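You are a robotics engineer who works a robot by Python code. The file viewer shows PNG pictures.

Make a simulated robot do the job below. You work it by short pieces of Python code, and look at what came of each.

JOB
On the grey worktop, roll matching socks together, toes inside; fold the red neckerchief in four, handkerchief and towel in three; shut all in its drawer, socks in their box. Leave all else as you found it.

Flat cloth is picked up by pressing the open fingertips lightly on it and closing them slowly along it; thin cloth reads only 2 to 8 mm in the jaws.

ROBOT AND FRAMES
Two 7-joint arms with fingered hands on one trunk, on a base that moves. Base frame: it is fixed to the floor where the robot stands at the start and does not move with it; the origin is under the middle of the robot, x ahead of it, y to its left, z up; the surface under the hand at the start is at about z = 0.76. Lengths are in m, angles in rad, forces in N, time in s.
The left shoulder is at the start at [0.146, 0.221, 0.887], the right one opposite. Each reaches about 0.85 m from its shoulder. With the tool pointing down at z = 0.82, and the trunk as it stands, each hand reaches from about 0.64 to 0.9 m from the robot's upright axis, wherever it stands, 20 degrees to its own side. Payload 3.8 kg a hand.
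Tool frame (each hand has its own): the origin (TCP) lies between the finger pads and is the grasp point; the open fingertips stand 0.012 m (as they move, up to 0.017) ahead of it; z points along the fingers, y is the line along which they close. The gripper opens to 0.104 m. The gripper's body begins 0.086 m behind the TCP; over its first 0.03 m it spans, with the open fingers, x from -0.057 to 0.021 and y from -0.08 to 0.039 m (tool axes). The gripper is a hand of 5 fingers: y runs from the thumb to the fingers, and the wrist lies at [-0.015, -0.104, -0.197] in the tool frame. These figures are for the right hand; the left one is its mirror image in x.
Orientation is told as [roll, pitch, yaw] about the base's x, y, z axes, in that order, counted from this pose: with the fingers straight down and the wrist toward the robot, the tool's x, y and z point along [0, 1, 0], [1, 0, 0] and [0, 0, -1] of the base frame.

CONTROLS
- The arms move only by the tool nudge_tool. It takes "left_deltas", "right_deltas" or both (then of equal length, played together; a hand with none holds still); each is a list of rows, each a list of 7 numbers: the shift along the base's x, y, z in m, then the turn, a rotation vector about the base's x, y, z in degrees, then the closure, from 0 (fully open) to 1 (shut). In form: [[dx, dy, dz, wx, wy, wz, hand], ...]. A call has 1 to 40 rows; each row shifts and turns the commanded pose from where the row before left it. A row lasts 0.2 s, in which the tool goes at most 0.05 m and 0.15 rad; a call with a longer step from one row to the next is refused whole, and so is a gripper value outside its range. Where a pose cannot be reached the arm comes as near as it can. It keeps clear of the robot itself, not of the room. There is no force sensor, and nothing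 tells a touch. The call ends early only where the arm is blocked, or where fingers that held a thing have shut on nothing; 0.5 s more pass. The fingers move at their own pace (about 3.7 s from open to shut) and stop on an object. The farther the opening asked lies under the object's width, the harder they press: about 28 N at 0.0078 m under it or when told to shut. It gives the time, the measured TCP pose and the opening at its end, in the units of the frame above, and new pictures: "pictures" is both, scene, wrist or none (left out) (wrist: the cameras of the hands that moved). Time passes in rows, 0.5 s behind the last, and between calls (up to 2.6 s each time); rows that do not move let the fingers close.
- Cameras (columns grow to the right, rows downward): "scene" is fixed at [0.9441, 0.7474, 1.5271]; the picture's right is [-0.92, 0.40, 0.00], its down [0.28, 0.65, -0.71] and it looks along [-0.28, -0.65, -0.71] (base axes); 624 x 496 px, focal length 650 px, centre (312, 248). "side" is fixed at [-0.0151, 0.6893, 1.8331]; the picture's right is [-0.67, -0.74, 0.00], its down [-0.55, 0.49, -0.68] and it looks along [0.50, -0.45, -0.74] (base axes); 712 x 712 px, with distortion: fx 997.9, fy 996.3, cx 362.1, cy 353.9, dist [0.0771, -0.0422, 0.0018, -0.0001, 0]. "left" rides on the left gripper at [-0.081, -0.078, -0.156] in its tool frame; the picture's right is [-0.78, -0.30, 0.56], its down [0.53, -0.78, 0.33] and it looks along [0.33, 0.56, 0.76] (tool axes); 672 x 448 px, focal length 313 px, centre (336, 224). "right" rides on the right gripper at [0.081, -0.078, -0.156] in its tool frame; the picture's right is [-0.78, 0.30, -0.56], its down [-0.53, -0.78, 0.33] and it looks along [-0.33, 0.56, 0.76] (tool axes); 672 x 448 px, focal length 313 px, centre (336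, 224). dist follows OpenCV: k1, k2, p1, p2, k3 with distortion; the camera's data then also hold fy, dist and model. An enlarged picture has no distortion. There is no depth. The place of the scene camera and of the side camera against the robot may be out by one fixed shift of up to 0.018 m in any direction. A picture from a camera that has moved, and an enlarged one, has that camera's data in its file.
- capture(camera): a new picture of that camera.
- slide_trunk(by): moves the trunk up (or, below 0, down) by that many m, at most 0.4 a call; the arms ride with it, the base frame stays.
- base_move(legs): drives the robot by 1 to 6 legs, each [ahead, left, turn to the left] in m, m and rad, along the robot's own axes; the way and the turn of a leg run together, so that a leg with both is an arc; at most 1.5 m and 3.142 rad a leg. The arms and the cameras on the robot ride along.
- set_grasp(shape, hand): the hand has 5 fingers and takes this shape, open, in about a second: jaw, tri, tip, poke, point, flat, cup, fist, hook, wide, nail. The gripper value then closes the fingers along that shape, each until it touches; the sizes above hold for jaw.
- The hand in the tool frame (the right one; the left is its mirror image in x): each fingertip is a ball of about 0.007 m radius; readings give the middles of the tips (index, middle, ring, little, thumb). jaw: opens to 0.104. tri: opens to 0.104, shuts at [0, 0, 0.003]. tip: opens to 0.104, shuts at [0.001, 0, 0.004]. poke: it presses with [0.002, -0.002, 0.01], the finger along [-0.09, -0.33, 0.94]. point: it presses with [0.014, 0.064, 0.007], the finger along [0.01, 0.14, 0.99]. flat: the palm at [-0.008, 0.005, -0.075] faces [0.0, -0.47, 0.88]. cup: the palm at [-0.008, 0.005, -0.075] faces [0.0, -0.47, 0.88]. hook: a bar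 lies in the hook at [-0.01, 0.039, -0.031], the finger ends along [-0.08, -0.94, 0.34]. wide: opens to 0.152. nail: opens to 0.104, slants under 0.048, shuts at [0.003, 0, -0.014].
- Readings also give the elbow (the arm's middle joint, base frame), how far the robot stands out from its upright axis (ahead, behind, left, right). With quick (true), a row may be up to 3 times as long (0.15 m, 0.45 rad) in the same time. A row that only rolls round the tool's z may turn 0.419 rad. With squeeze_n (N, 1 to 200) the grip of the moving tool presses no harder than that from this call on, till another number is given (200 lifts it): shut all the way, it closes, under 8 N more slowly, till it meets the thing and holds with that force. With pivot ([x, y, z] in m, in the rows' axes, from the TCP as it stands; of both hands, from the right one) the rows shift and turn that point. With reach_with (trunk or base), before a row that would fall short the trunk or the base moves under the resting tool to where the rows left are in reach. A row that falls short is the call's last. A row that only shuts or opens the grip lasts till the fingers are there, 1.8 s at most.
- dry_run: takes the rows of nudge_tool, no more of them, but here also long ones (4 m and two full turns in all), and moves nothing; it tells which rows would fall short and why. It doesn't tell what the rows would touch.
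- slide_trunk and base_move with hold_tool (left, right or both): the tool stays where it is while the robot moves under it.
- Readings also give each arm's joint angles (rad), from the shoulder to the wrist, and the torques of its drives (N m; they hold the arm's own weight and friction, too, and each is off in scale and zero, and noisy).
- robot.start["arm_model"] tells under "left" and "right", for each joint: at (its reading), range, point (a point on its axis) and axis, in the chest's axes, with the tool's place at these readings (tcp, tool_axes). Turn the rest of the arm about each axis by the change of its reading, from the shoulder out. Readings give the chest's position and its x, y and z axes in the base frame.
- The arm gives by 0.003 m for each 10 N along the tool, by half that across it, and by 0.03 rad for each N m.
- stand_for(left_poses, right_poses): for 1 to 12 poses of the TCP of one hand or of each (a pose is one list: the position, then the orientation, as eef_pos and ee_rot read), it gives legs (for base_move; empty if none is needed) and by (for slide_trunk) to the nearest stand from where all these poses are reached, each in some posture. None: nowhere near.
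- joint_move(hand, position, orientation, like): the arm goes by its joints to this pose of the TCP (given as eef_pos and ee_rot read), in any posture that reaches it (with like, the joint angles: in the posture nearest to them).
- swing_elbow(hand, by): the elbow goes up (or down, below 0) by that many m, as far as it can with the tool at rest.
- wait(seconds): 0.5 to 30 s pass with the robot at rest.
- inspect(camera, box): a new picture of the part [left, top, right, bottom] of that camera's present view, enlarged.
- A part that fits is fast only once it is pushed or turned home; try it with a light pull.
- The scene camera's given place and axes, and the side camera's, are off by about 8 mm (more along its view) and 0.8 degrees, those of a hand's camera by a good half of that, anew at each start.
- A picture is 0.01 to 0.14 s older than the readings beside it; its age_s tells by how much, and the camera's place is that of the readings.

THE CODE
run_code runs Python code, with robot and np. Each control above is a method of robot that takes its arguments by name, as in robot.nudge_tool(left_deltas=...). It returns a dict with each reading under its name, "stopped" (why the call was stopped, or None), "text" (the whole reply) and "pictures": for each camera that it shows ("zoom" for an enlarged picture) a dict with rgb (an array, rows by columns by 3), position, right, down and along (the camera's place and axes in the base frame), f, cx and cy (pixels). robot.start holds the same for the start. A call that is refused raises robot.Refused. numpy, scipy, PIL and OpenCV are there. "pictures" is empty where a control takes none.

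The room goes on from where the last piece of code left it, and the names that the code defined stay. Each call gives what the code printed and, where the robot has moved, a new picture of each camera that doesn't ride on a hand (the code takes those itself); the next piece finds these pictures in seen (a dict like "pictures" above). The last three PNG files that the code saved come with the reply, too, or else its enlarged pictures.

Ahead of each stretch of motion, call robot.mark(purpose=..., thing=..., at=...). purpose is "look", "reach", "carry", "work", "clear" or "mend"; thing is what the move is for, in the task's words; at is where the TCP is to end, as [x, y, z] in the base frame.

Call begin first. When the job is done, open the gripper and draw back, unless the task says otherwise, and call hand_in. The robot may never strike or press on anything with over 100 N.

Request:
begin()

```text
The code runs in /workdir/runs/start0.
time: 0.0
left_eef_pos: [0.5362, 0.2711, 0.9318]
left_ee_rot: [0.002, 0.005, 0.009]
left_grip_width: 0.1037
left_shape: jaw
left_fingertips: [[-0.0062, 0.0583, 0.003], [0.0105, 0.0593, 0.0038], [0.028, 0.0599, -0.0004], [0.0429, 0.0566, -0.0183], [-0.0001, -0.0589, 0.0019]]
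left_joint angles: [2.478, 1.241, -1.229, 2.021, 1.545, -1.71, 0.77]
left_joint torques: [10.74, -3.72, 6.83, -2.92, -0.49, 0.46, 0.11]
left_elbow: [0.254, 0.488, 0.943]
right_eef_pos: [0.456, -0.1352, 0.8668]
right_ee_rot: [0.0, 0.005, 0.009]
right_grip_width: 0.1037
right_shape: jaw
right_fingertips: [[0.0056, 0.0581, 0.0033], [-0.0105, 0.0591, 0.0043], [-0.0285, 0.0594, -0.0004], [-0.0431, 0.0567, -0.0188], [0.0, -0.0591, 0.0024]]
right_joint angles: [2.281, 0.998, -1.061, 2.402, 1.51, -1.827, 1.328]
right_joint torques: [10.2, -0.75, 5.05, -3.35, -0.81, 0.17, -0.07]
right_elbow: [0.3191, -0.453, 0.9369]
trunk travel left (down, up): [-0.013, 0.443]
robot x, y, heading: [-0.001, -0.0007, -0.004]
stands out: [0.61, 0.32, 0.56, 0.52]
chest position: [0.1117, -0.0001, 0.9063]
chest axes: [[0.8733, 0.0, -0.4872], [0.0, 1.0, 0.0], [0.4872, 0.0, 0.8733]]
at 0 s; pictures: scene, side
```

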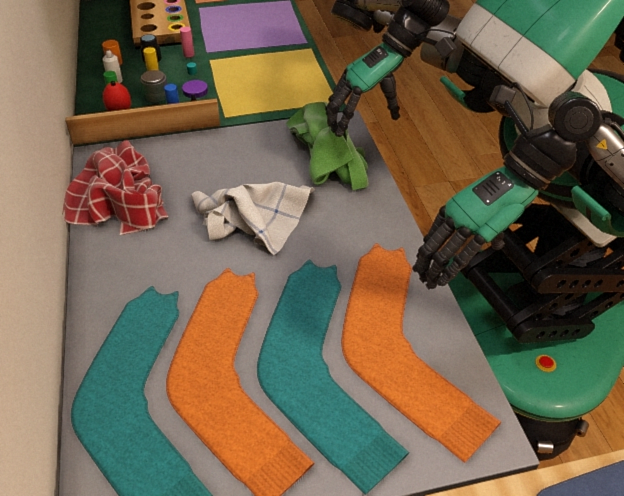

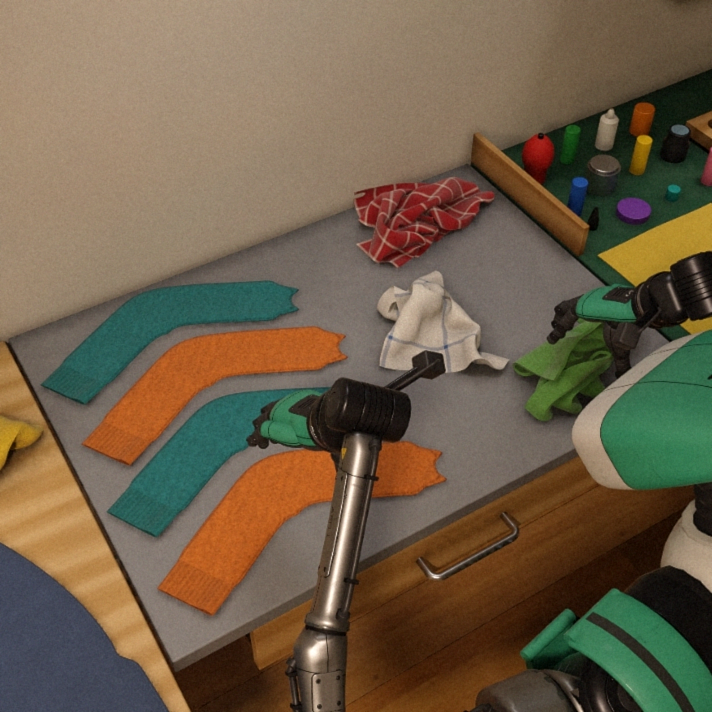

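```python
import numpy as np, cv2, json
from PIL import Image
print(robot.start.keys())
for k,v in robot.start.items():
    if k not in('pictures','text'): print(k, v)
for c,p in robot.start['pictures'].items():
    print(c, {k:(v if k!='rgb' else v.shape) for k,v in p.items()})
def save(p,name,scale=1):
    im=Image.fromarray(np.asarray(p['rgb'] if isinstance(p,dict) else p).astype(np.uint8))
    if scale!=1: im=im.resize((int(im.width*scale),int(im.height*scale)),Image.LANCZOS)
    im.save(name)
L=robot.capture(camera='left'); R=robot.capture(camera='right')
print(L['text'])
save(L['pictures']['left'],'l.png',1.5); save(R['pictures']['right'],'r.png',1.5)
```

```text
dict_keys(['stopped', 'text', 'time', 'left_eef_pos', 'left_ee_rot', 'left_grip_width', 'left_shape', 'left_fingertips', 'left_joint angles', 'left_joint torques', 'left_elbow', 'right_eef_pos', 'right_ee_rot', 'right_grip_width', 'right_shape', 'right_fingertips', 'right_joint angles', 'right_joint torques', 'right_elbow', 'trunk travel left (down, up)', 'robot x, y, heading', 'stands out', 'chest position', 'chest axes', 'pictures', 'arm_model'])
stopped None
time 0.0
left_eef_pos [0.5362, 0.2711, 0.9318]
left_ee_rot [0.002, 0.005, 0.009]
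left_grip_width 0.1037
left_shape jaw
left_fingertips [[-0.0062, 0.0583, 0.003], [0.0105, 0.0593, 0.0038], [0.028, 0.0599, -0.0004], [0.0429, 0.0566, -0.0183], [-0.0001, -0.0589, 0.0019]]
left_joint angles [2.478, 1.241, -1.229, 2.021, 1.545, -1.71, 0.77]
left_joint torques [10.74, -3.72, 6.83, -2.92, -0.49, 0.46, 0.11]
left_elbow [0.254, 0.488, 0.943]
right_eef_pos [0.456, -0.1352, 0.8668]
right_ee_rot [0.0, 0.005, 0.009]
right_grip_width 0.1037
right_shape jaw
right_fingertips [[0.0056, 0.0581, 0.0033], [-0.0105, 0.0591, 0.0043], [-0.0285, 0.0594, -0.0004], [-0.0431, 0.0567, -0.0188], [0.0, -0.0591, 0.0024]]
right_joint angles [2.281, 0.998, -1.061, 2.402, 1.51, -1.827, 1.328]
right_joint torques [10.2, -0.75, 5.05, -3.35, -0.81, 0.17, -0.07]
right_elbow [0.3191, -0.453, 0.9369]
trunk travel left (down, up) [-0.013, 0.443]
robot x, y, heading [-0.001, -0.0007, -0.004]
stands out [0.61, 0.32, 0.56, 0.52]
chest position [0.1117, -0.0001, 0.9063]
chest axes [[0.8733, 0.0, -0.4872], [0.0, 1.0, 0.0], [0.4872, 0.0, 0.8733]]
arm_model {'left': {'at': [2.47749, 1.24128, -1.22958, 2.02039, 1.54427, -1.70955, 0.76952], 'range': [[-1.15192, 2.96706], [-0.40143, 2.56563], [-2.56563, 2.56563], [0.03491, 2.51327], [-2.86234, 2.86234], [-2.00713, 2.00713], [-3.00197, 3.00197]], 'point': [[0.0395, 0.152, 0.0001], [0.0395, 0.2211, 0.0001], [0.057, 0.304, 0.0224], [0.1062, 0.4884, 0.1014], [0.1331, 0.4377, 0.1941], [0.1711, 0.2847, 0.3519], [0.2213, 0.2851, 0.3294]], 'axis': [[0.0, -1.0, 0.0], [-0.7878, 0.0, 0.616], [-0.1993, -0.9462, -0.2549], [0.9374, -0.1083, -0.331], [-0.1706, 0.6858, -0.7075], [-0.2785, -0.7223, -0.633], [-0.9125, -0.0067, 0.4091]], 'slides': [False, False, False, False, False, False, False], 'tcp': [0.3579, 0.271, 0.2296], 'tool_axes': [[-0.0085, 1.0, -0.0026], [0.8758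, 0.0087, 0.4825], [0.4825, 0.0018, -0.8759]]}, 'right': {'at': [2.28149, 0.99903, -1.06099, 2.4021, 1.51041, -1.82684, 1.3282], 'range': [[-1.15192, 2.96706], [-0.40143, 2.56563], [-2.56563, 2.56563], [0.03491, 2.51327], [-2.86234, 2.86234], [-2.00713, 2.00713], [-3.00197, 3.00197]], 'point': [[0.0396, -0.1521, 0.0001], [0.0396, -0.2211, 0.0001], [0.0755, -0.2948, 0.031], [0.1663, -0.4527, 0.1283], [0.1647, -0.3606, 0.1866], [0.1328, -0.151, 0.256], [0.183, -0.1508, 0.2335]], 'axis': [[0.0, -1.0, 0.0], [0.6527, 0.0, -0.7576], [0.41, -0.8409, 0.3532], [-0.8806, -0.2641, 0.3934], [-0.1428, 0.9396, 0.3111], [0.3978, -0.2333, 0.8873], [0.9129, 0.0045, -0.4081]], 'slides': [False, False, False, False, False, False, False], 'tcp': [0.3195, -0.1353, 0.1337], 'tool_axes': [[-0.007, 1.0, -0.0047], [0.8753, 0.0084, 0.4835], [0.4835, -0.0007, -0.8754]]}}
scene {'position': array([0.9441, 0.7474, 1.5271]), 'right': array([-0.9156,  0.402 ,  0.    ]), 'down': array([ 0.2837,  0.6461, -0.7086]), 'along': array([-0.2849, -0.6488, -0.7056]), 'f': 650.5, 'cx': 312.0, 'cy': 248.0, 'age_s': 0.043, 'rgb': (496, 624, 3)}
right {'position': array([ 0.3791, -0.0548,  1.0219]), 'right': array([ 0.3059, -0.773 ,  0.5559]), 'down': array([-0.7745, -0.5417, -0.3269]), 'along': array([ 0.5538, -0.3304, -0.7643]), 'f': 312.9, 'cx': 336.0, 'cy': 224.0, 'age_s': 0.035, 'rgb': (448, 672, 3)}
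left {'position': array([0.4611, 0.189 , 1.0891]), 'right': array([-0.2935, -0.778 , -0.5556]), 'down': array([-0.7838,  0.5285, -0.3262]), 'along': array([ 0.5473,  0.3397, -0.7648]), 'f': 312.9, 'cx': 336.0, 'cy': 224.0, 'age_s': 0.049, 'rgb': (448, 672, 3)}
side {'position': array([-0.0151,  0.6893,  1.8331]), 'right': array([-0.6709, -0.7415,  0.    ]), 'down': array([-0.5469,  0.4948, -0.6753]), 'along': array([ 0.5008, -0.4531, -0.7375]), 'f': 997.9, 'cx': 362.1, 'cy': 353.9, 'fy': 996.3, 'dist': array([ 0.0771, -0.0422,  0.0018, -0.0001,  0.    ]), 'model': 'radial', 'age_s': 0.027, 'rgb': (712, 712, 3)}
taken
at 0 s; pictures: l.png, r.png
```

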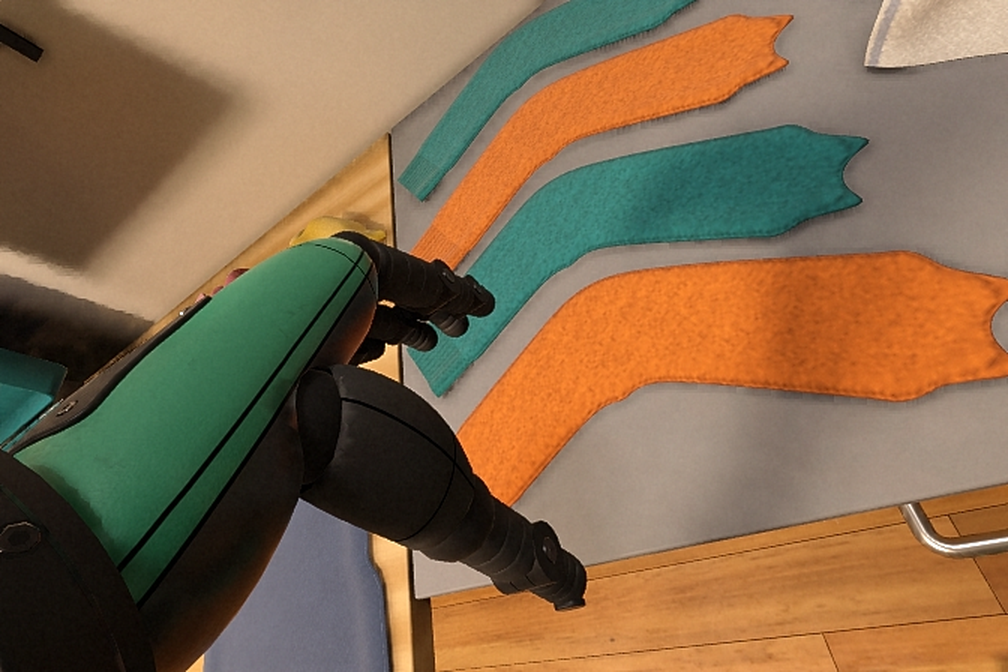

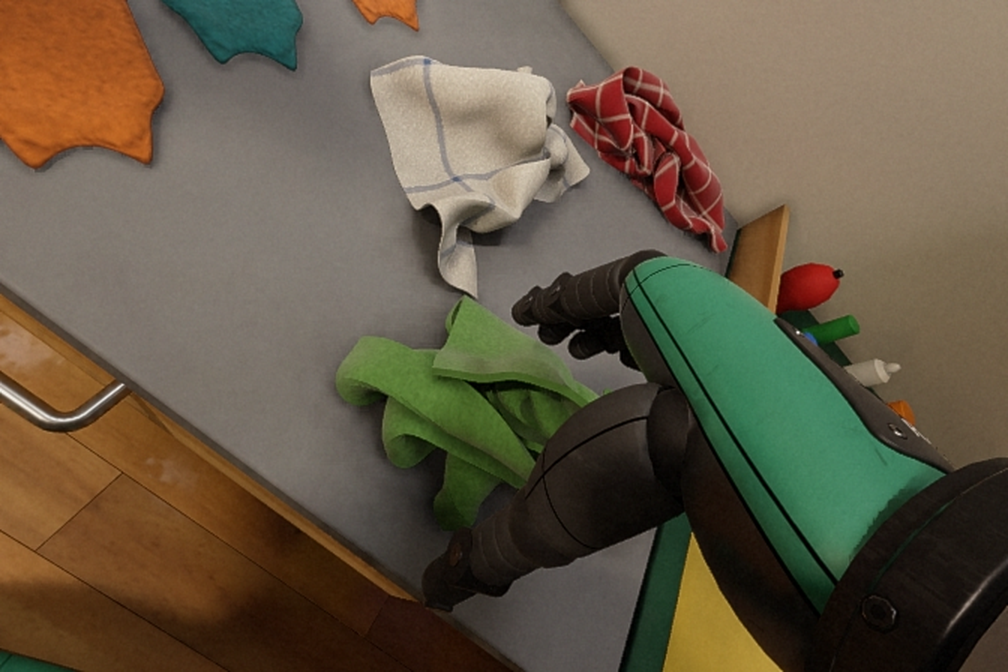

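```python
def project(p,P):
    P=np.asarray(P,float); d=P-p['position']
    x=d@p['right']; y=d@p['down']; z=d@p['along']
    x=x/z; y=y/z
    if 'dist' in p and p.get('dist') is not None:
        k1,k2,p1,p2,k3=p['dist']; r2=x*x+y*y
        c=1+k1*r2+k2*r2*r2+k3*r2**3
        x,y=x*c+2*p1*x*y+p2*(r2+2*x*x), y*c+p1*(r2+2*y*y)+2*p2*x*y
    u=p['f']*x+p['cx']; v=p.get('fy',p['f'])*y+p['cy']
    u=np.where(z>0,u,-1e4)
    return np.stack([u,v],-1)
def ray(p,uv):
    u,v=uv
    x=(u-p['cx'])/p['f']; y=(v-p['cy'])/p.get('fy',p['f'])
    if 'dist' in p and p.get('dist') is not None:
        q=cv2.undistortPoints(np.array([[[x,y]]],float),np.eye(3),np.array(p['dist'],float))[0,0]; x,y=q
    d=x*p['right']+y*p['down']+p['along']
    return p['position'],d/np.linalg.norm(d)
def onz(p,uv,z=0.76):
    o,d=ray(p,uv); return o+d*(z-o[2])/d[2]
def tri(*obs):
    A=np.zeros((3,3));b=np.zeros(3);rs=[]
    for p,uv in obs:
        o,d=ray(p,uv);M=np.eye(3)-np.outer(d,d);A+=M;b+=M@o;rs.append((o,M))
    X=np.linalg.solve(A,b)
    return X,[round(float(np.linalg.norm(M@(X-o))),4) for o,M in rs]
def ortho(p,z=0.76,xr=(0.25,1.05),yr=(-0.45,0.7),res=0.001,grid=0.05):
    # picture: up = +x, left = +y
    xs=np.arange(xr[1],xr[0],-res); ys=np.arange(yr[1],yr[0],-res)
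    X,Y=np.meshgrid(xs,ys,indexing='ij')
    uv=project(p,np.stack([X,Y,np.full_like(X,z)],-1)).astype(np.float32)
    im=cv2.remap(np.asarray(p['rgb']).astype(np.uint8),uv[...,0]-0.5*0,uv[...,1]-0.5*0,cv2.INTER_CUBIC)
    if grid:
        ov=im.copy()
        for x in np.arange(np.ceil(xr[0]/grid)*grid,xr[1],grid):
            r=int(round((xr[1]-x)/res)); cv2.line(ov,(0,r),(im.shape[1],r),(255,255,255),1)
        for y in np.arange(np.ceil(yr[0]/grid)*grid,yr[1],grid):
            c=int(round((yr[1]-y)/res)); cv2.line(ov,(c,0),(c,im.shape[0]),(255,255,255),1)
        im=cv2.addWeighted(im,0.75,ov,0.25,0)
        for x in np.arange(np.ceil(xr[0]/grid)*grid,xr[1],grid):
            r=int(round((xr[1]-x)/res)); cv2.putText(im,'%.2f'%x,(2,r-2),0,0.4,(255,255,0),1)
        for y in np.arange(np.ceil(yr[0]/grid)*grid,yr[1],grid):
            c=int(round((yr[1]-y)/res)); cv2.putText(im,'%.2f'%y,(c-15,12),0,0.38,(255,255,0),1)
    return im
S0=robot.start['pictures']
save(ortho(S0['scene']),'o1.png'); save(ortho(S0['side']),'o2.png')
a=ortho(S0['left']);b=ortho(S0['right']); m=np.zeros(a.shape,bool); m[:,:int((0.7-0.1)/0.001)]=True
save(np.where(m,a,b),'o3.png')
```

```text
at 0 s; pictures: o1.png, o2.png, o3.png
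```

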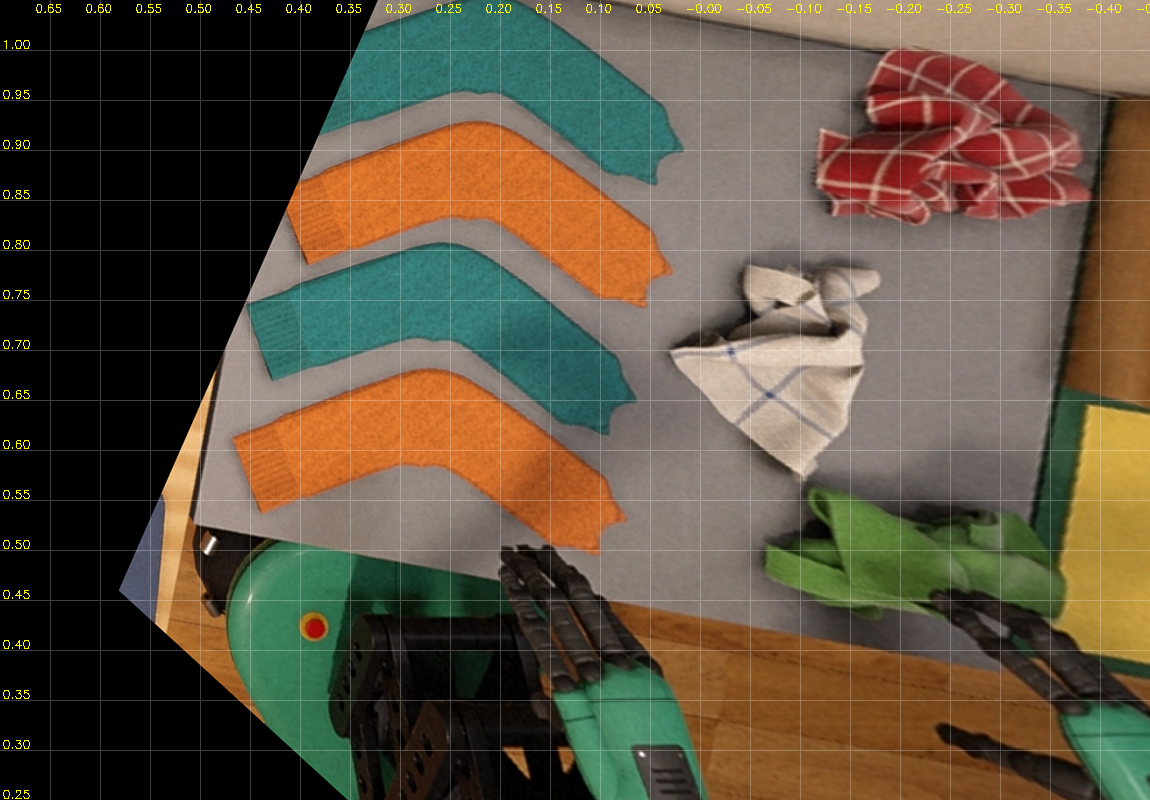

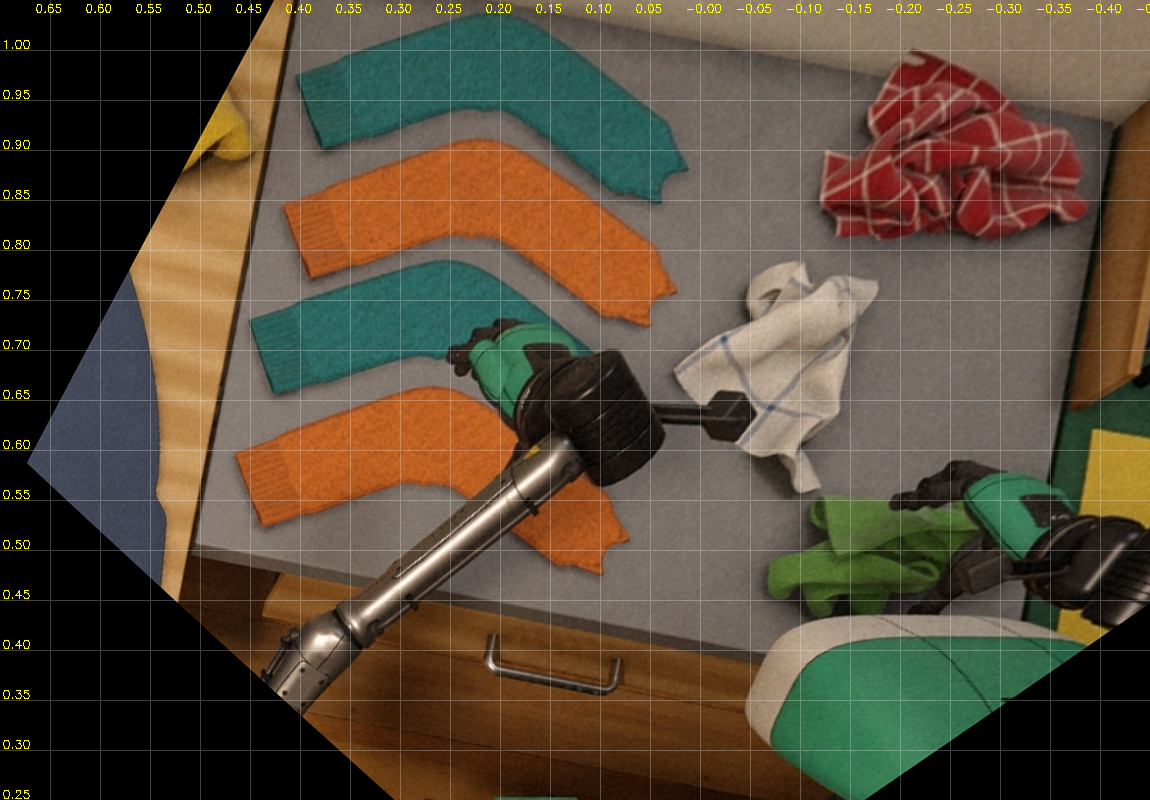

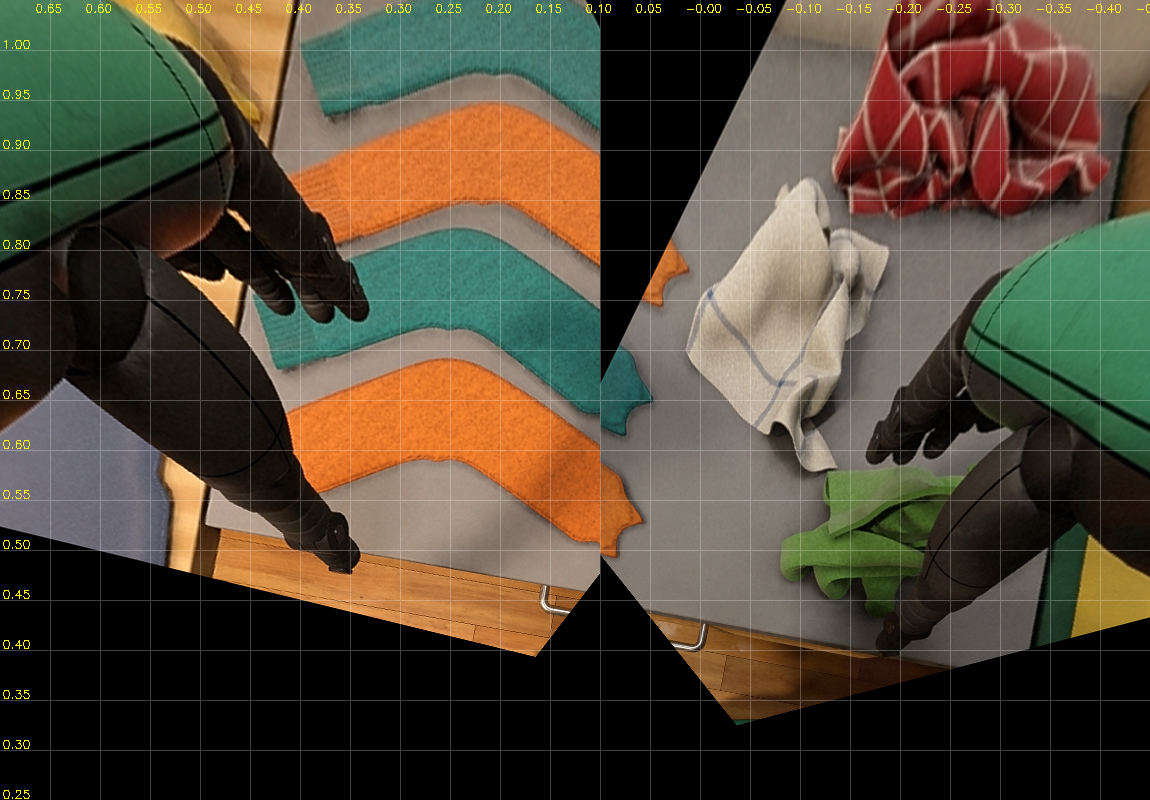

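```python
z1=robot.inspect(camera='side',box=[330,150,650,450])
z2=robot.inspect(camera='scene',box=[50,90,390,280])
z3=robot.inspect(camera='side',box=[150,400,712,712])
print({k:(v if k!='rgb' else v.shape) for k,v in z1['pictures']['zoom'].items()})
```

```text
{'position': array([-0.0151,  0.6893,  1.8331]), 'right': array([-0.6709, -0.7415,  0.    ]), 'down': array([-0.5469,  0.4948, -0.6753]), 'along': array([ 0.5008, -0.4531, -0.7375]), 'f': 2232.3, 'cx': 71.7, 'cy': 476.4, 'age_s': 0.027, 'rgb': (712, 712, 3)}
at 0 s; pictures: 004_zoom.png, 005_zoom.png, 006_zoom.png
```

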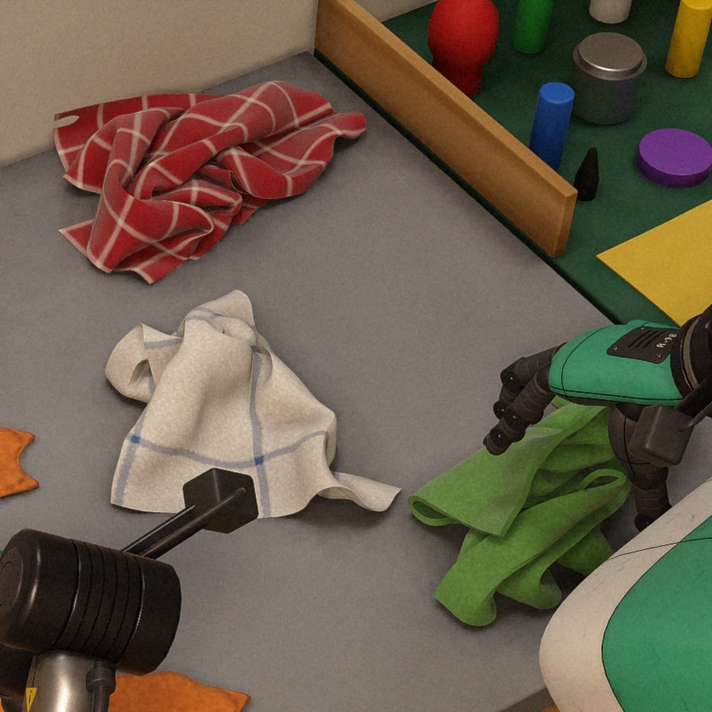

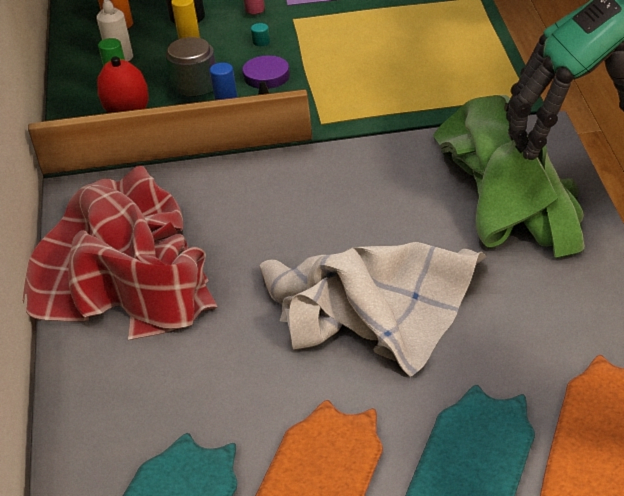

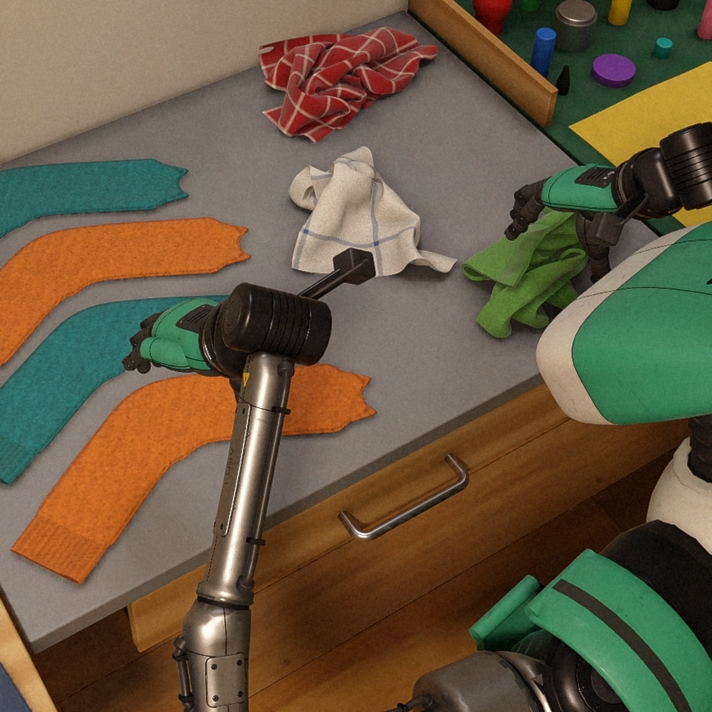

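```python
import time
SZ={'scene':(624,496),'side':(712,712),'left':(672,448),'right':(672,448)}
def tiles(cam,box=None,zoom=3):
    W,H=SZ[cam]
    if box is None: box=[0,0,W,H]
    l,t,r,b=box; l=max(0,l);t=max(0,t);r=min(W,r);b=min(H,b)
    tw,th=W/zoom,H/zoom
    nx=max(1,int(np.ceil((r-l-8)/(tw-8))));ny=max(1,int(np.ceil((b-t-8)/(th-8))))
    out=[]
    for i in range(nx):
        for j in range(ny):
            x0=(l+r-tw)/2 if nx==1 else l+(r-l-tw)*i/(nx-1)
            y0=(t+b-th)/2 if ny==1 else t+(b-t-th)*j/(ny-1)
            x0=min(max(0,x0),W-tw);y0=min(max(0,y0),H-th)
            out.append(robot.inspect(camera=cam,box=[int(x0),int(y0),int(x0+tw),int(y0+th)])['pictures']['zoom'])
    return out
def mosaic(cam,box=None,zoom=3):
    ts=tiles(cam,box,zoom)
    f=np.median([t['f'] for t in ts])
    ex=[]
    for t in ts:
        h,w=t['rgb'].shape[:2]
        ex.append([(0-t['cx'])/t['f'],(0-t['cy'])/t['f'],(w-t['cx'])/t['f'],(h-t['cy'])/t['f']])
    ex=np.array(ex); x0,y0=ex[:,0].min(),ex[:,1].min(); x1,y1=ex[:,2].max(),ex[:,3].max()
    W=int((x1-x0)*f);H=int((y1-y0)*f); cx=-x0*f; cy=-y0*f
    acc=np.zeros((H,W,3),np.float32);ws=np.zeros((H,W),np.float32)
    for t in ts:
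        s=f/t['f']; M=np.array([[s,0,cx-s*t['cx']],[0,s,cy-s*t['cy']]])
        h,w=t['rgb'].shape[:2]
        wy=np.minimum(np.arange(h)+1,h-np.arange(h))[:,None];wx=np.minimum(np.arange(w)+1,w-np.arange(w))[None]
        wt=np.minimum(np.minimum(wy,wx),20).astype(np.float32)**2
        a=cv2.warpAffine(t['rgb'].astype(np.float32),M,(W,H),flags=cv2.INTER_CUBIC,borderMode=cv2.BORDER_REPLICATE);b=cv2.warpAffine(wt,M,(W,H))
        acc+=a*b[...,None];ws+=b
    im=np.clip(acc/np.maximum(ws,1e-6)[...,None],0,255).astype(np.uint8)
    p={k:ts[0][k] for k in('position','right','down','along')}
    p.update(f=f,cx=cx,cy=cy,rgb=im,cam=cam)
    return p
t0=time.time()
M0={c:mosaic(c,zoom=3) for c in SZ}
print(time.time()-t0,{c:(m['rgb'].shape,m['f'],m['cx'],m['cy']) for c,m in M0.items()})
save(M0['scene'],'m1.png',0.8);save(M0['side'],'m2.png',0.7)
```

```text
34.63990759849548 {'scene': ((1487, 1872, 3), np.float64(1951.6), np.float64(936.0), np.float64(744.0)), 'side': ((2132, 2131, 3), np.float64(3006.0), np.float64(1084.3790266164763), np.float64(1061.9)), 'left': ((1343, 2016, 3), np.float64(938.8), np.float64(1008.0), np.float64(672.0)), 'right': ((1343, 2016, 3), np.float64(938.8), np.float64(1008.0), np.float64(672.0))}
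at 0 s; pictures: m1.png, m2.png
```

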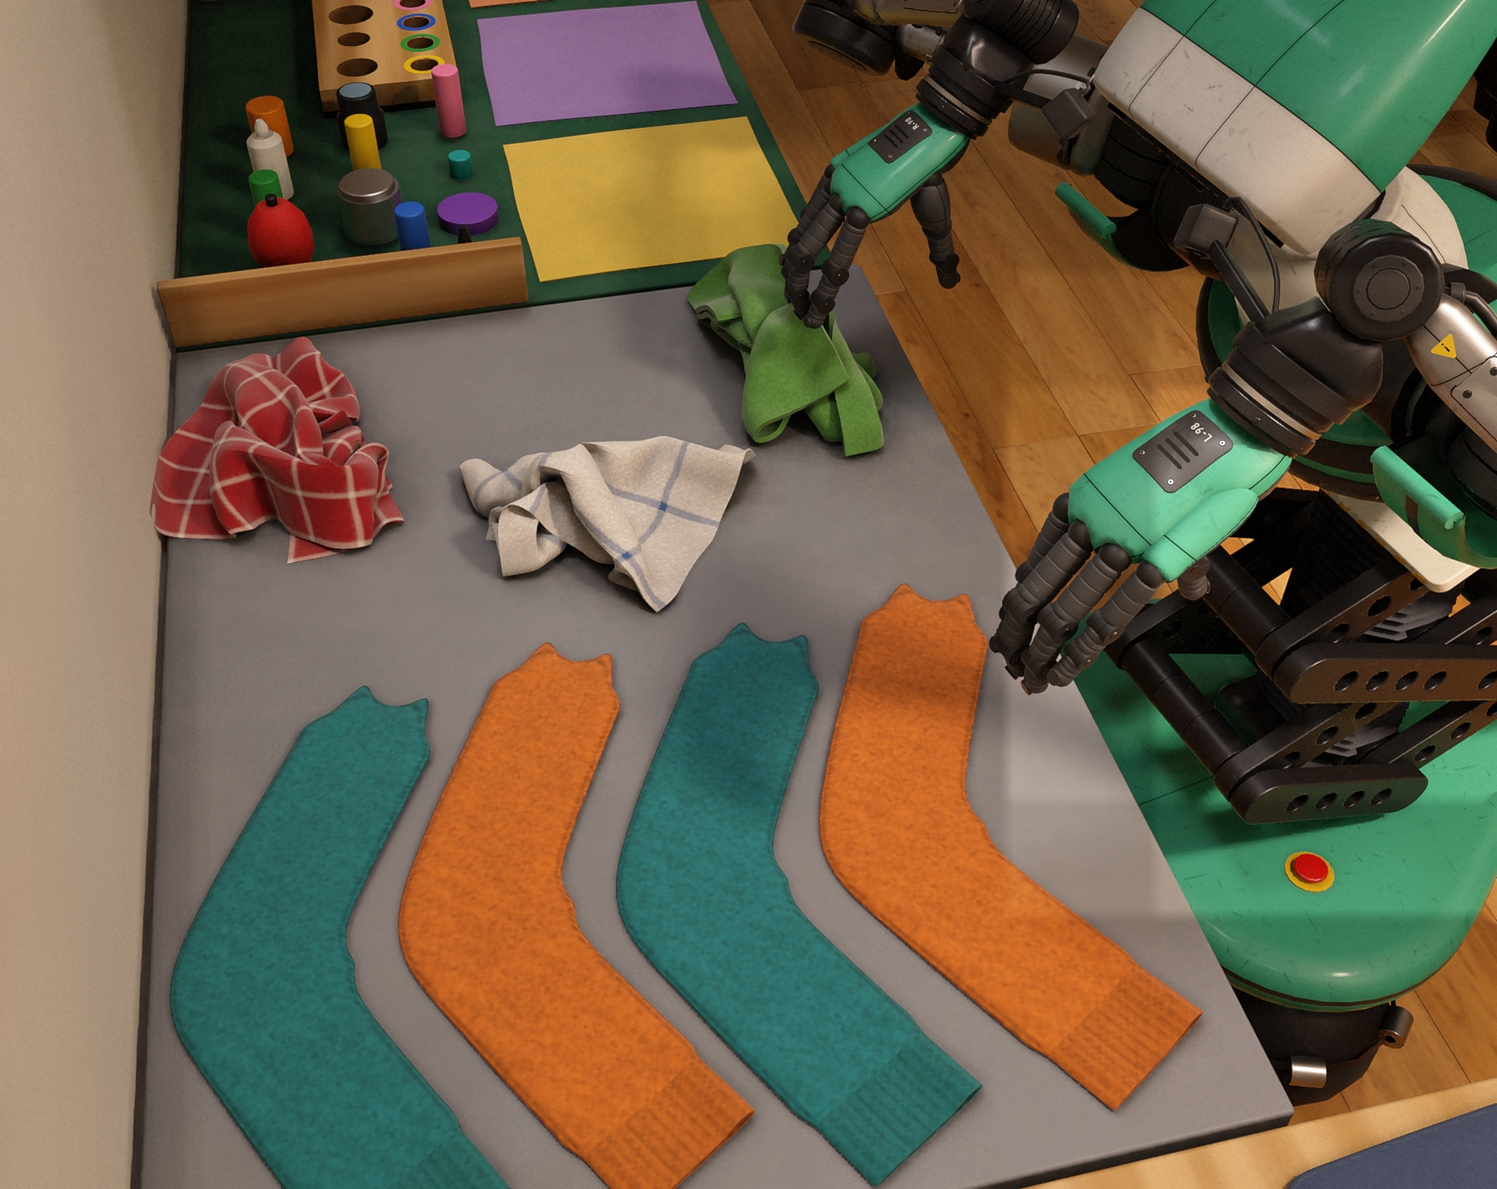

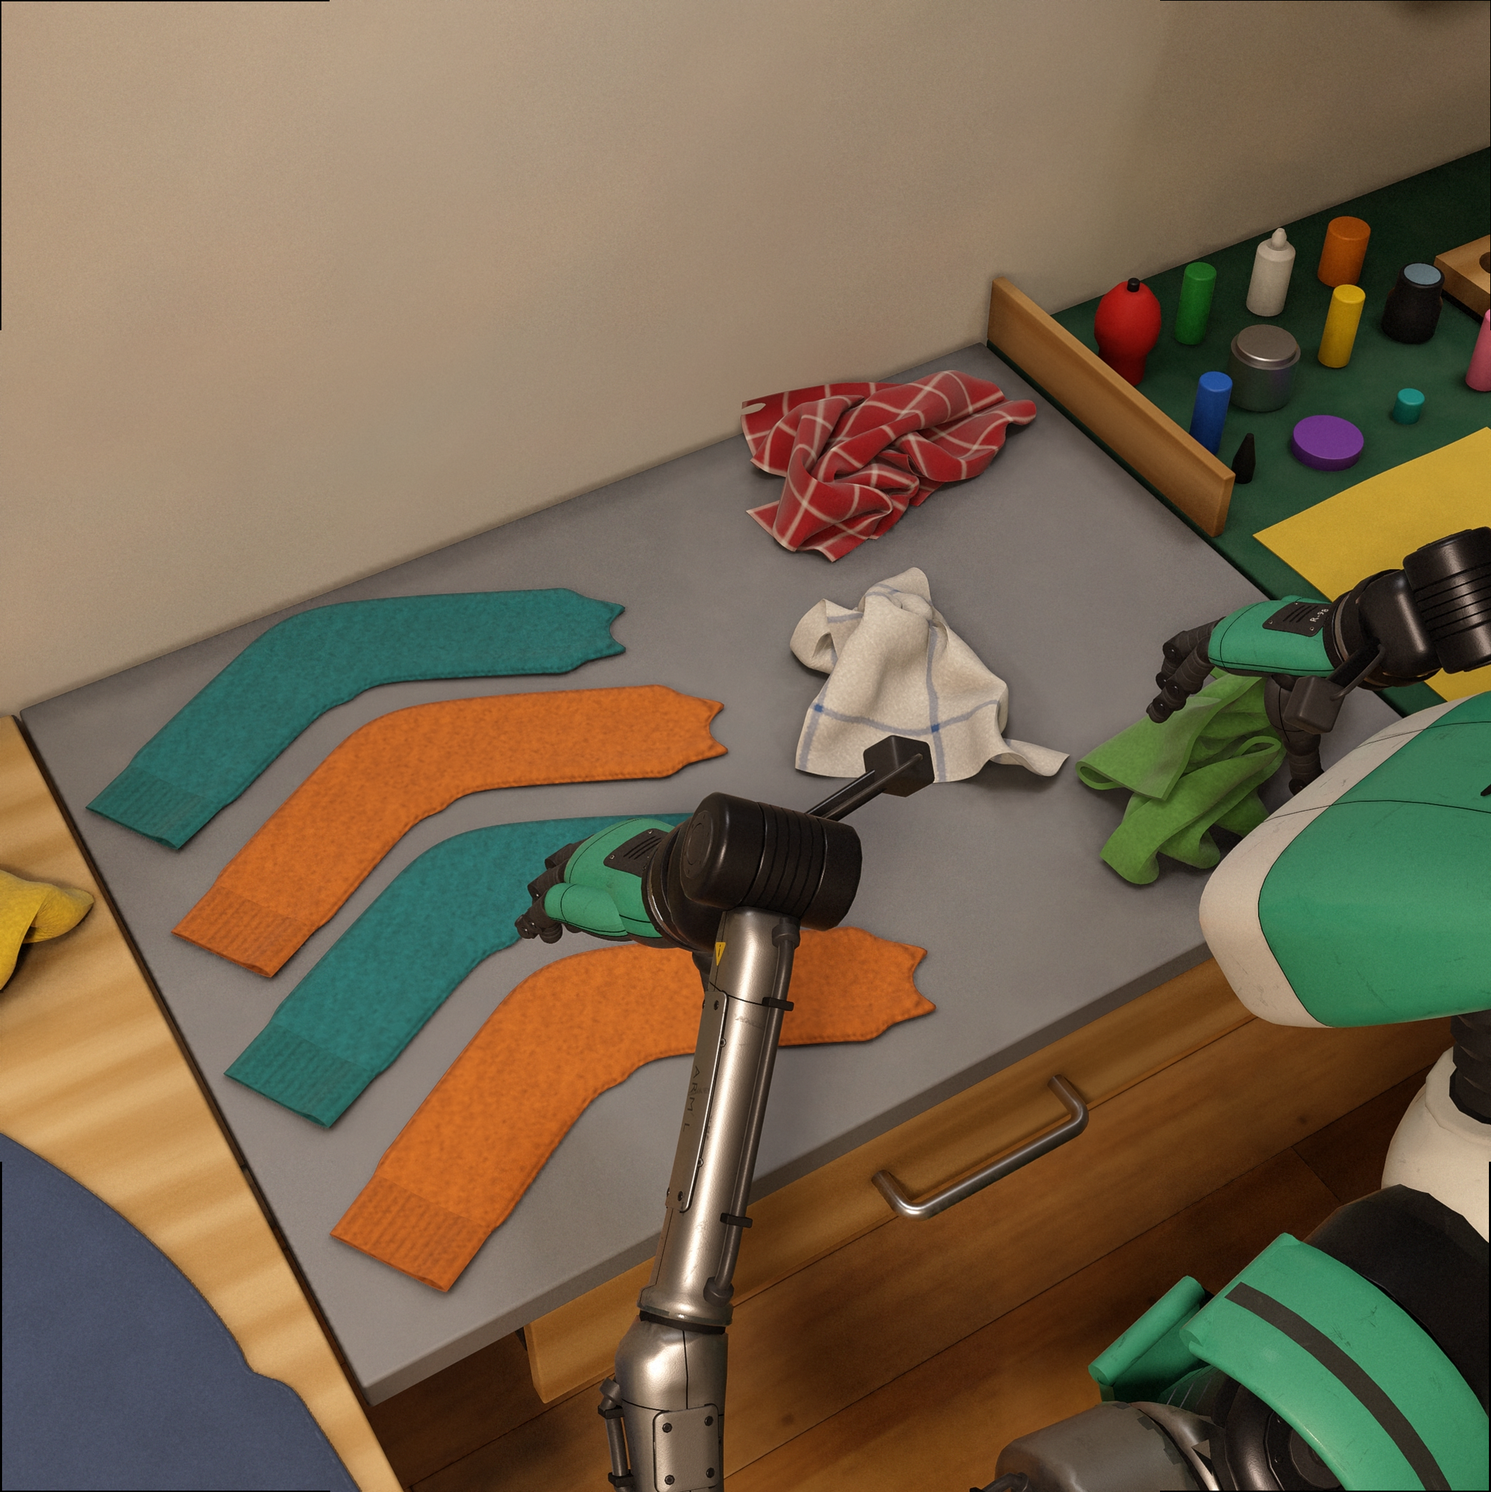

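```python
save(M0['left'],'m1.png',0.7);save(M0['right'],'m2.png',0.7)
```

```text
at 0 s; pictures: m1.png, m2.png
```

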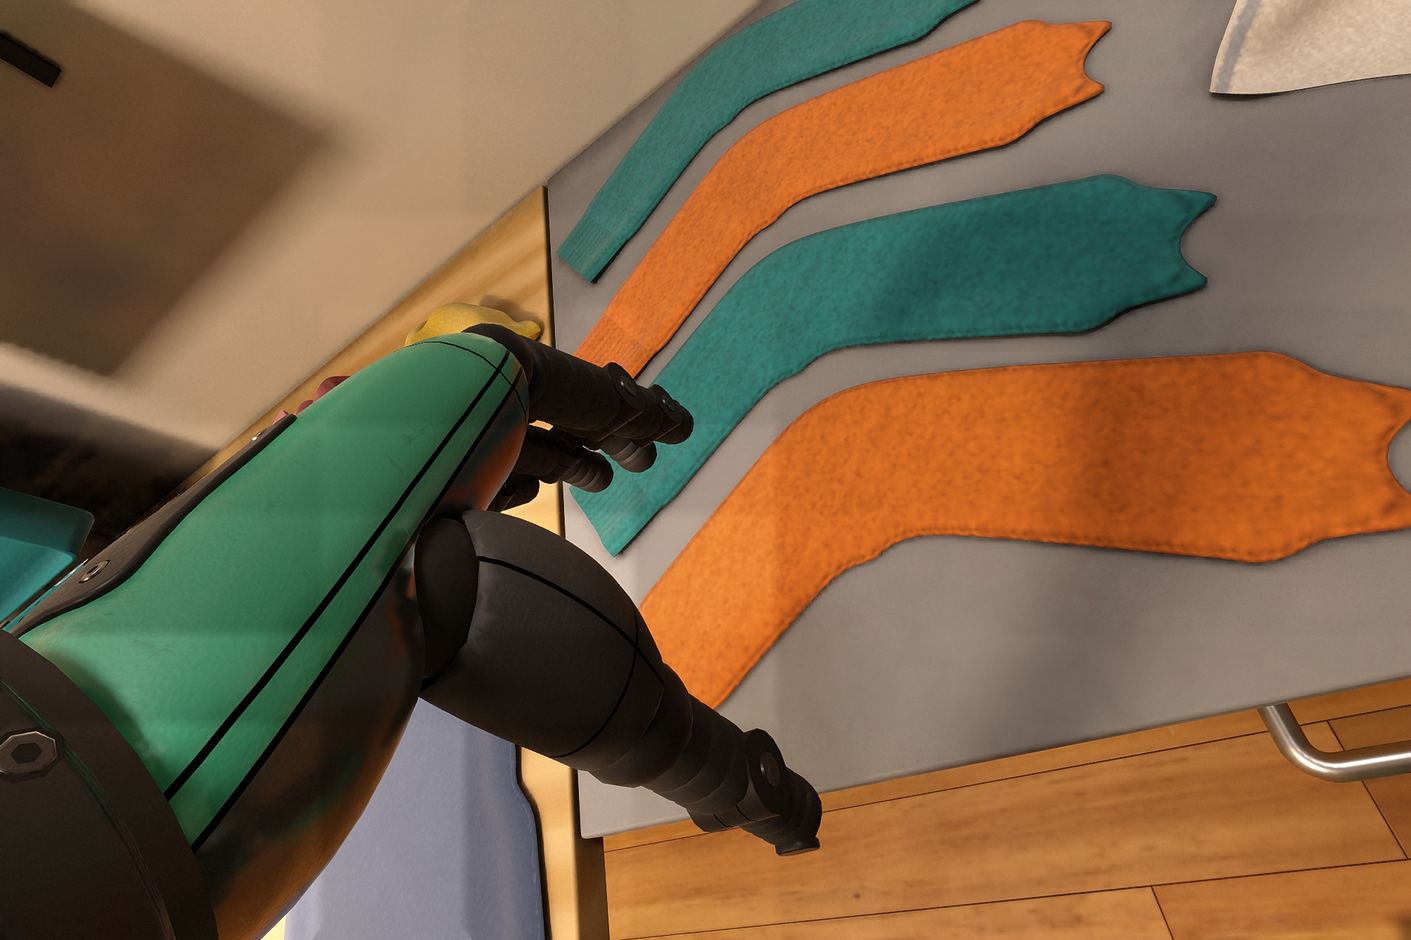

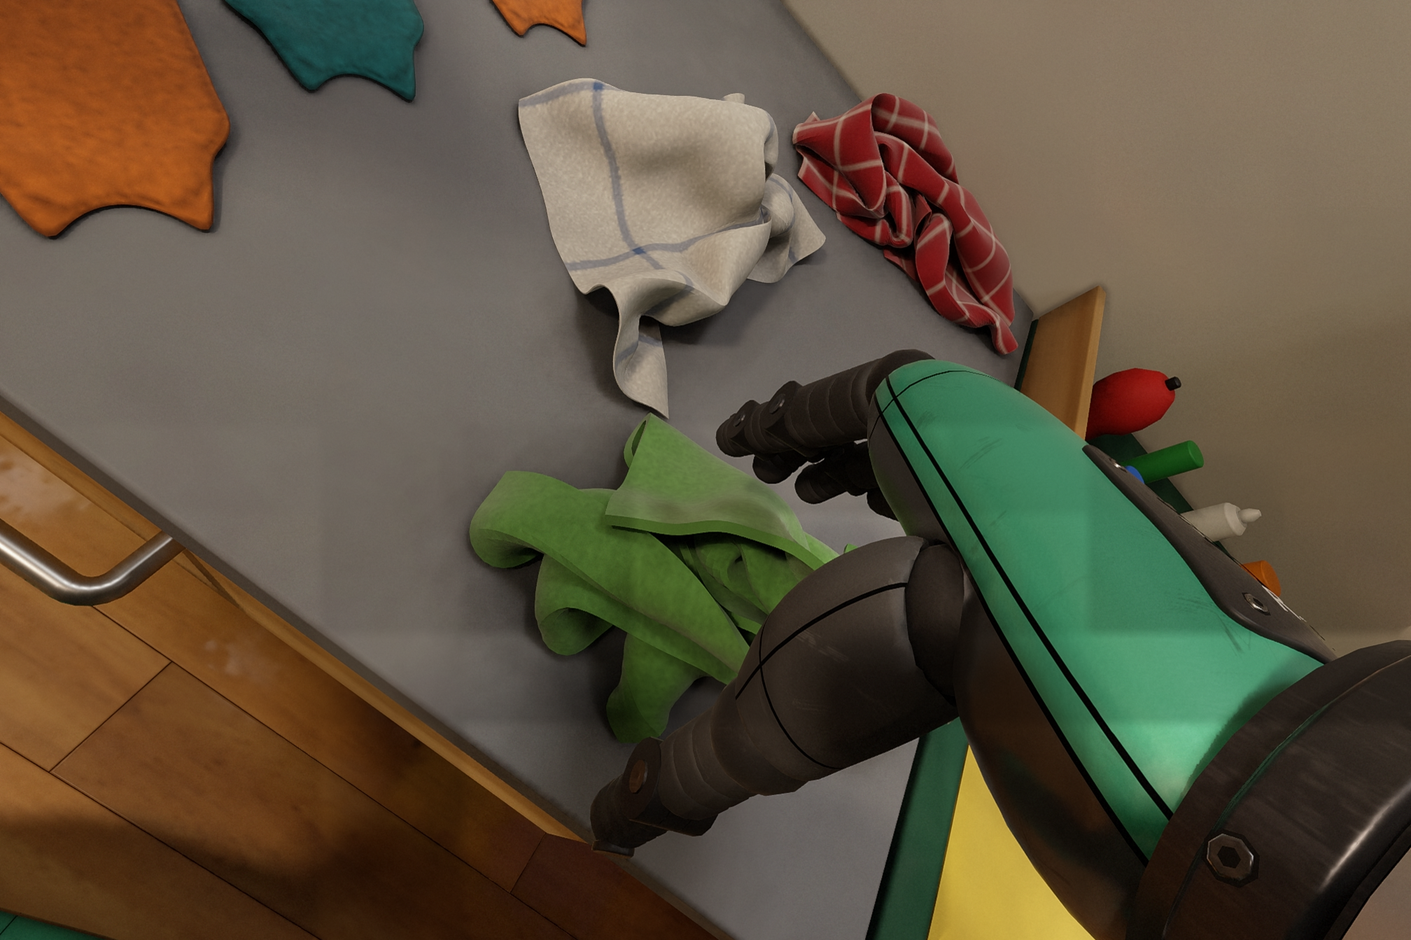

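```python
from scipy.spatial.transform import Rotation as Rot
from scipy.optimize import least_squares
R0=np.array([[0,1,0],[1,0,0],[0,0,-1.]]).T
def rotm(rpy): return Rot.from_euler('xyz',rpy).as_matrix()@R0
def rpy_of(R): return Rot.from_matrix(R@R0.T).as_euler('xyz')
def tips_world(r,h):
    R=rotm(r[h+'_ee_rot']); return np.array(r[h+'_eef_pos'])+np.array(r[h+'_fingertips'])@R.T
obs={'scene':(0.8,dict(o1f=(904,584),o1n=(968,594),t1f=(743,623),t1n=(806,635),o2f=(549,644),o2n=(610,654),t2f=(365,686),t2n=(428,699),o1cn=(1202,1015),o1cf=(1115,1110),t1cn=(982,1087),t1cf=(877,1187),o2cn=(754,1112),FL=(1293,1110),BR=(176,350),FR=(858,267),bA=(663,507),bB=(627,556),yel=(541,281),red=(288,562),C1=(658,611),C2=(756,456),right4=(947,275),right0=(815,316),left0=(1000,643),left4=(1197,585))),
'side':(0.7,dict(o1f=(927,947),o1n=(935,1008),o2f=(724,703),o2n=(727,752),t2f=(625,607),t2n=(626,651),o1cn=(446,1292),o1cf=(331,1236),t1cn=(331,1128),t1cf=(225,1075),o2cn=(271,977),o2cf=(172,933),t2cn=(178,850),t2cf=(86,808),FL=(365,1387),BL=(21,714),BR=(982,343),bA=(935,729),bB=(818,709),yel=(1254,536),red=(747,510),C1=(795,769),C2=(1069,754),right0=(1160,710),right4=(1303,783))),
'left':(0.7,dict(o2f=(1111,23),o2n=(1104,91),t1f=(1217,196),t1n=(1207,284),t2cf=(558,253),t2cn=(593,282),t1cf=(570,488),t1cn=(614,555),FL=(582,838),BL=(548,183),C1=(1211,92),left0=(675,425),left1=(636,453),left2=(593,473),left4=(797,825))),
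'right':(0.7,dict(o1n=(52,236),o1f=(210,231),t1n=(310,91),t1f=(413,100),o2n=(521,37),o2f=(585,44),bB=(598,87),bA=(638,252),C1=(519,100),C2=(668,417),right0=(735,437),right1=(773,464),right2=(815,484),right4=(615,828)))}
names=sorted({k for c in obs for k in obs[c][1] if not k.startswith(('left','right'))})
def adj(p,x):
    Rc=np.stack([p['right'],p['down'],p['along']],1)
    R2=Rc@Rot.from_rotvec(x[3:6]).as_matrix()
    q=dict(p); q['position']=p['position']+Rc@x[:3]; q['right'],q['down'],q['along']=R2.T
    return q
cams=list(obs)
P0=[]
for n in names:
    c=[c for c in cams if n in obs[c][1]][0]; P0.append(onz(M0[c],np.array(obs[c][1][n])/obs[c][0]))
TW={h:tips_world(robot.start,h) for h in('left','right')}
def unpack(x):
    return {c:x[6*i:6*i+6] for i,c in enumerate(cams)},{'left':x[24:27],'right':x[27:30]},x[30],x[31:34],dict(zip(names,x[34:].reshape(-1,3)))
def res(x,show=False):
    cx,hx,H,sh,P=unpack(x); r=[]
    for c in cams:
        q=adj(M0[c],cx[c])
        q['position']=q['position']+(hx[c] if c in hx else sh)
        for n,uv in obs[c][1].items():
            if n in P: X=P[n]; s=2.0
            else: X=TW[n[:-1]][int(n[-1])]+hx[n[:-1]]; s=7.0
            e=(project(q,X)-np.array(uv)/obs[c][0]); r+=list(e/s)
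            if show and np.abs(e).max()>2*s: print(c,n,e.round(1))
        r+=list(cx[c][:3]/(0.003 if c in hx else 0.006))+list(cx[c][3:]/np.radians(0.35 if c in hx else 0.6))
    for h in hx: r+=list(hx[h]/0.002)
    r+=list(sh/0.009); r.append((H-0.76)/0.005)
    for n in names:
        if n in('FL','BL','BR','FR'): r.append((P[n][2]-H)/0.001)
        elif n[0] in 'ot': r.append((P[n][2]-H-0.003)/0.0015)
    return np.array(r)
x0=np.concatenate([np.zeros(30),[0.76],np.zeros(3),np.ravel(P0)])
sol=least_squares(res,x0,loss='soft_l1',x_scale=0.01); res(sol.x,True)
cx,hx,H,sh,P=unpack(sol.x)
np.set_printoptions(precision=4,suppress=True,linewidth=150)
print(sol.cost,H,sh,hx)
for c in cams: print(c,cx[c][:3],np.degrees(cx[c][3:]))
for n in names: print(n,P[n])
cov=np.linalg.inv(sol.jac.T@sol.jac); print('sd H',cov[30,30]**.5)
```

```text
scene C2 [-34.3 -16. ]
side o1f [-0.   4.5]
side right4 [16.1 36.7]
56.109589689467846 0.7578958272516723 [ 0.0085 -0.0034  0.0072] {'left': array([-0.0029, -0.0002, -0.0018]), 'right': array([0.0018, 0.0004, 0.0019])}
scene [-0.0016 -0.0046 -0.0022] [ 0.0881 -0.0269 -0.0706]
side [-0.0014  0.0002  0.002 ] [ 0.3901 -0.1011 -0.3255]
left [0.0017 0.0049 0.0079] [ 0.6133 -0.3855  0.42  ]
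right [ 0.0014 -0.0016  0.0011] [ 0.0585 -0.1986 -0.0466]
BL [1.1098 0.387  0.7577]
BR [ 0.9624 -0.4386  0.7579]
C1 [0.7034 0.0148 0.7626]
C2 [ 0.5862 -0.1357  0.7625]
FL [0.5272 0.4945 0.7575]
FR [ 0.3791 -0.3241  0.7579]
bA [ 0.6624 -0.0794  0.7683]
bB [ 0.7138 -0.0149  0.7936]
o1cf [0.6155 0.4571 0.7602]
o1cn [0.5414 0.4293 0.7619]
o1f [0.5325 0.0572 0.761 ]
o1n [0.4977 0.0846 0.7608]
o2cf [0.8662 0.4105 0.7609]
o2cn [0.7927 0.3823 0.762 ]
o2f [0.7834 0.0116 0.7617]
o2n [0.7483 0.0382 0.7601]
red [ 0.9303 -0.1419  0.7602]
t1cf [0.7507 0.4437 0.7603]
t1cn [0.675  0.4177 0.7625]
t1f [0.6535 0.0472 0.7616]
t1n [0.6187 0.0757 0.7609]
t2cf [0.9982 0.3978 0.7602]
t2cn [0.9244 0.3708 0.7608]
t2f [ 0.9082 -0.0007  0.7607]
t2n [0.8725 0.0276 0.7604]
yel [ 0.6485 -0.4145  0.7595]
sd H 0.0027229369077827873
at 0 s; pictures: none, as the robot has not moved
```

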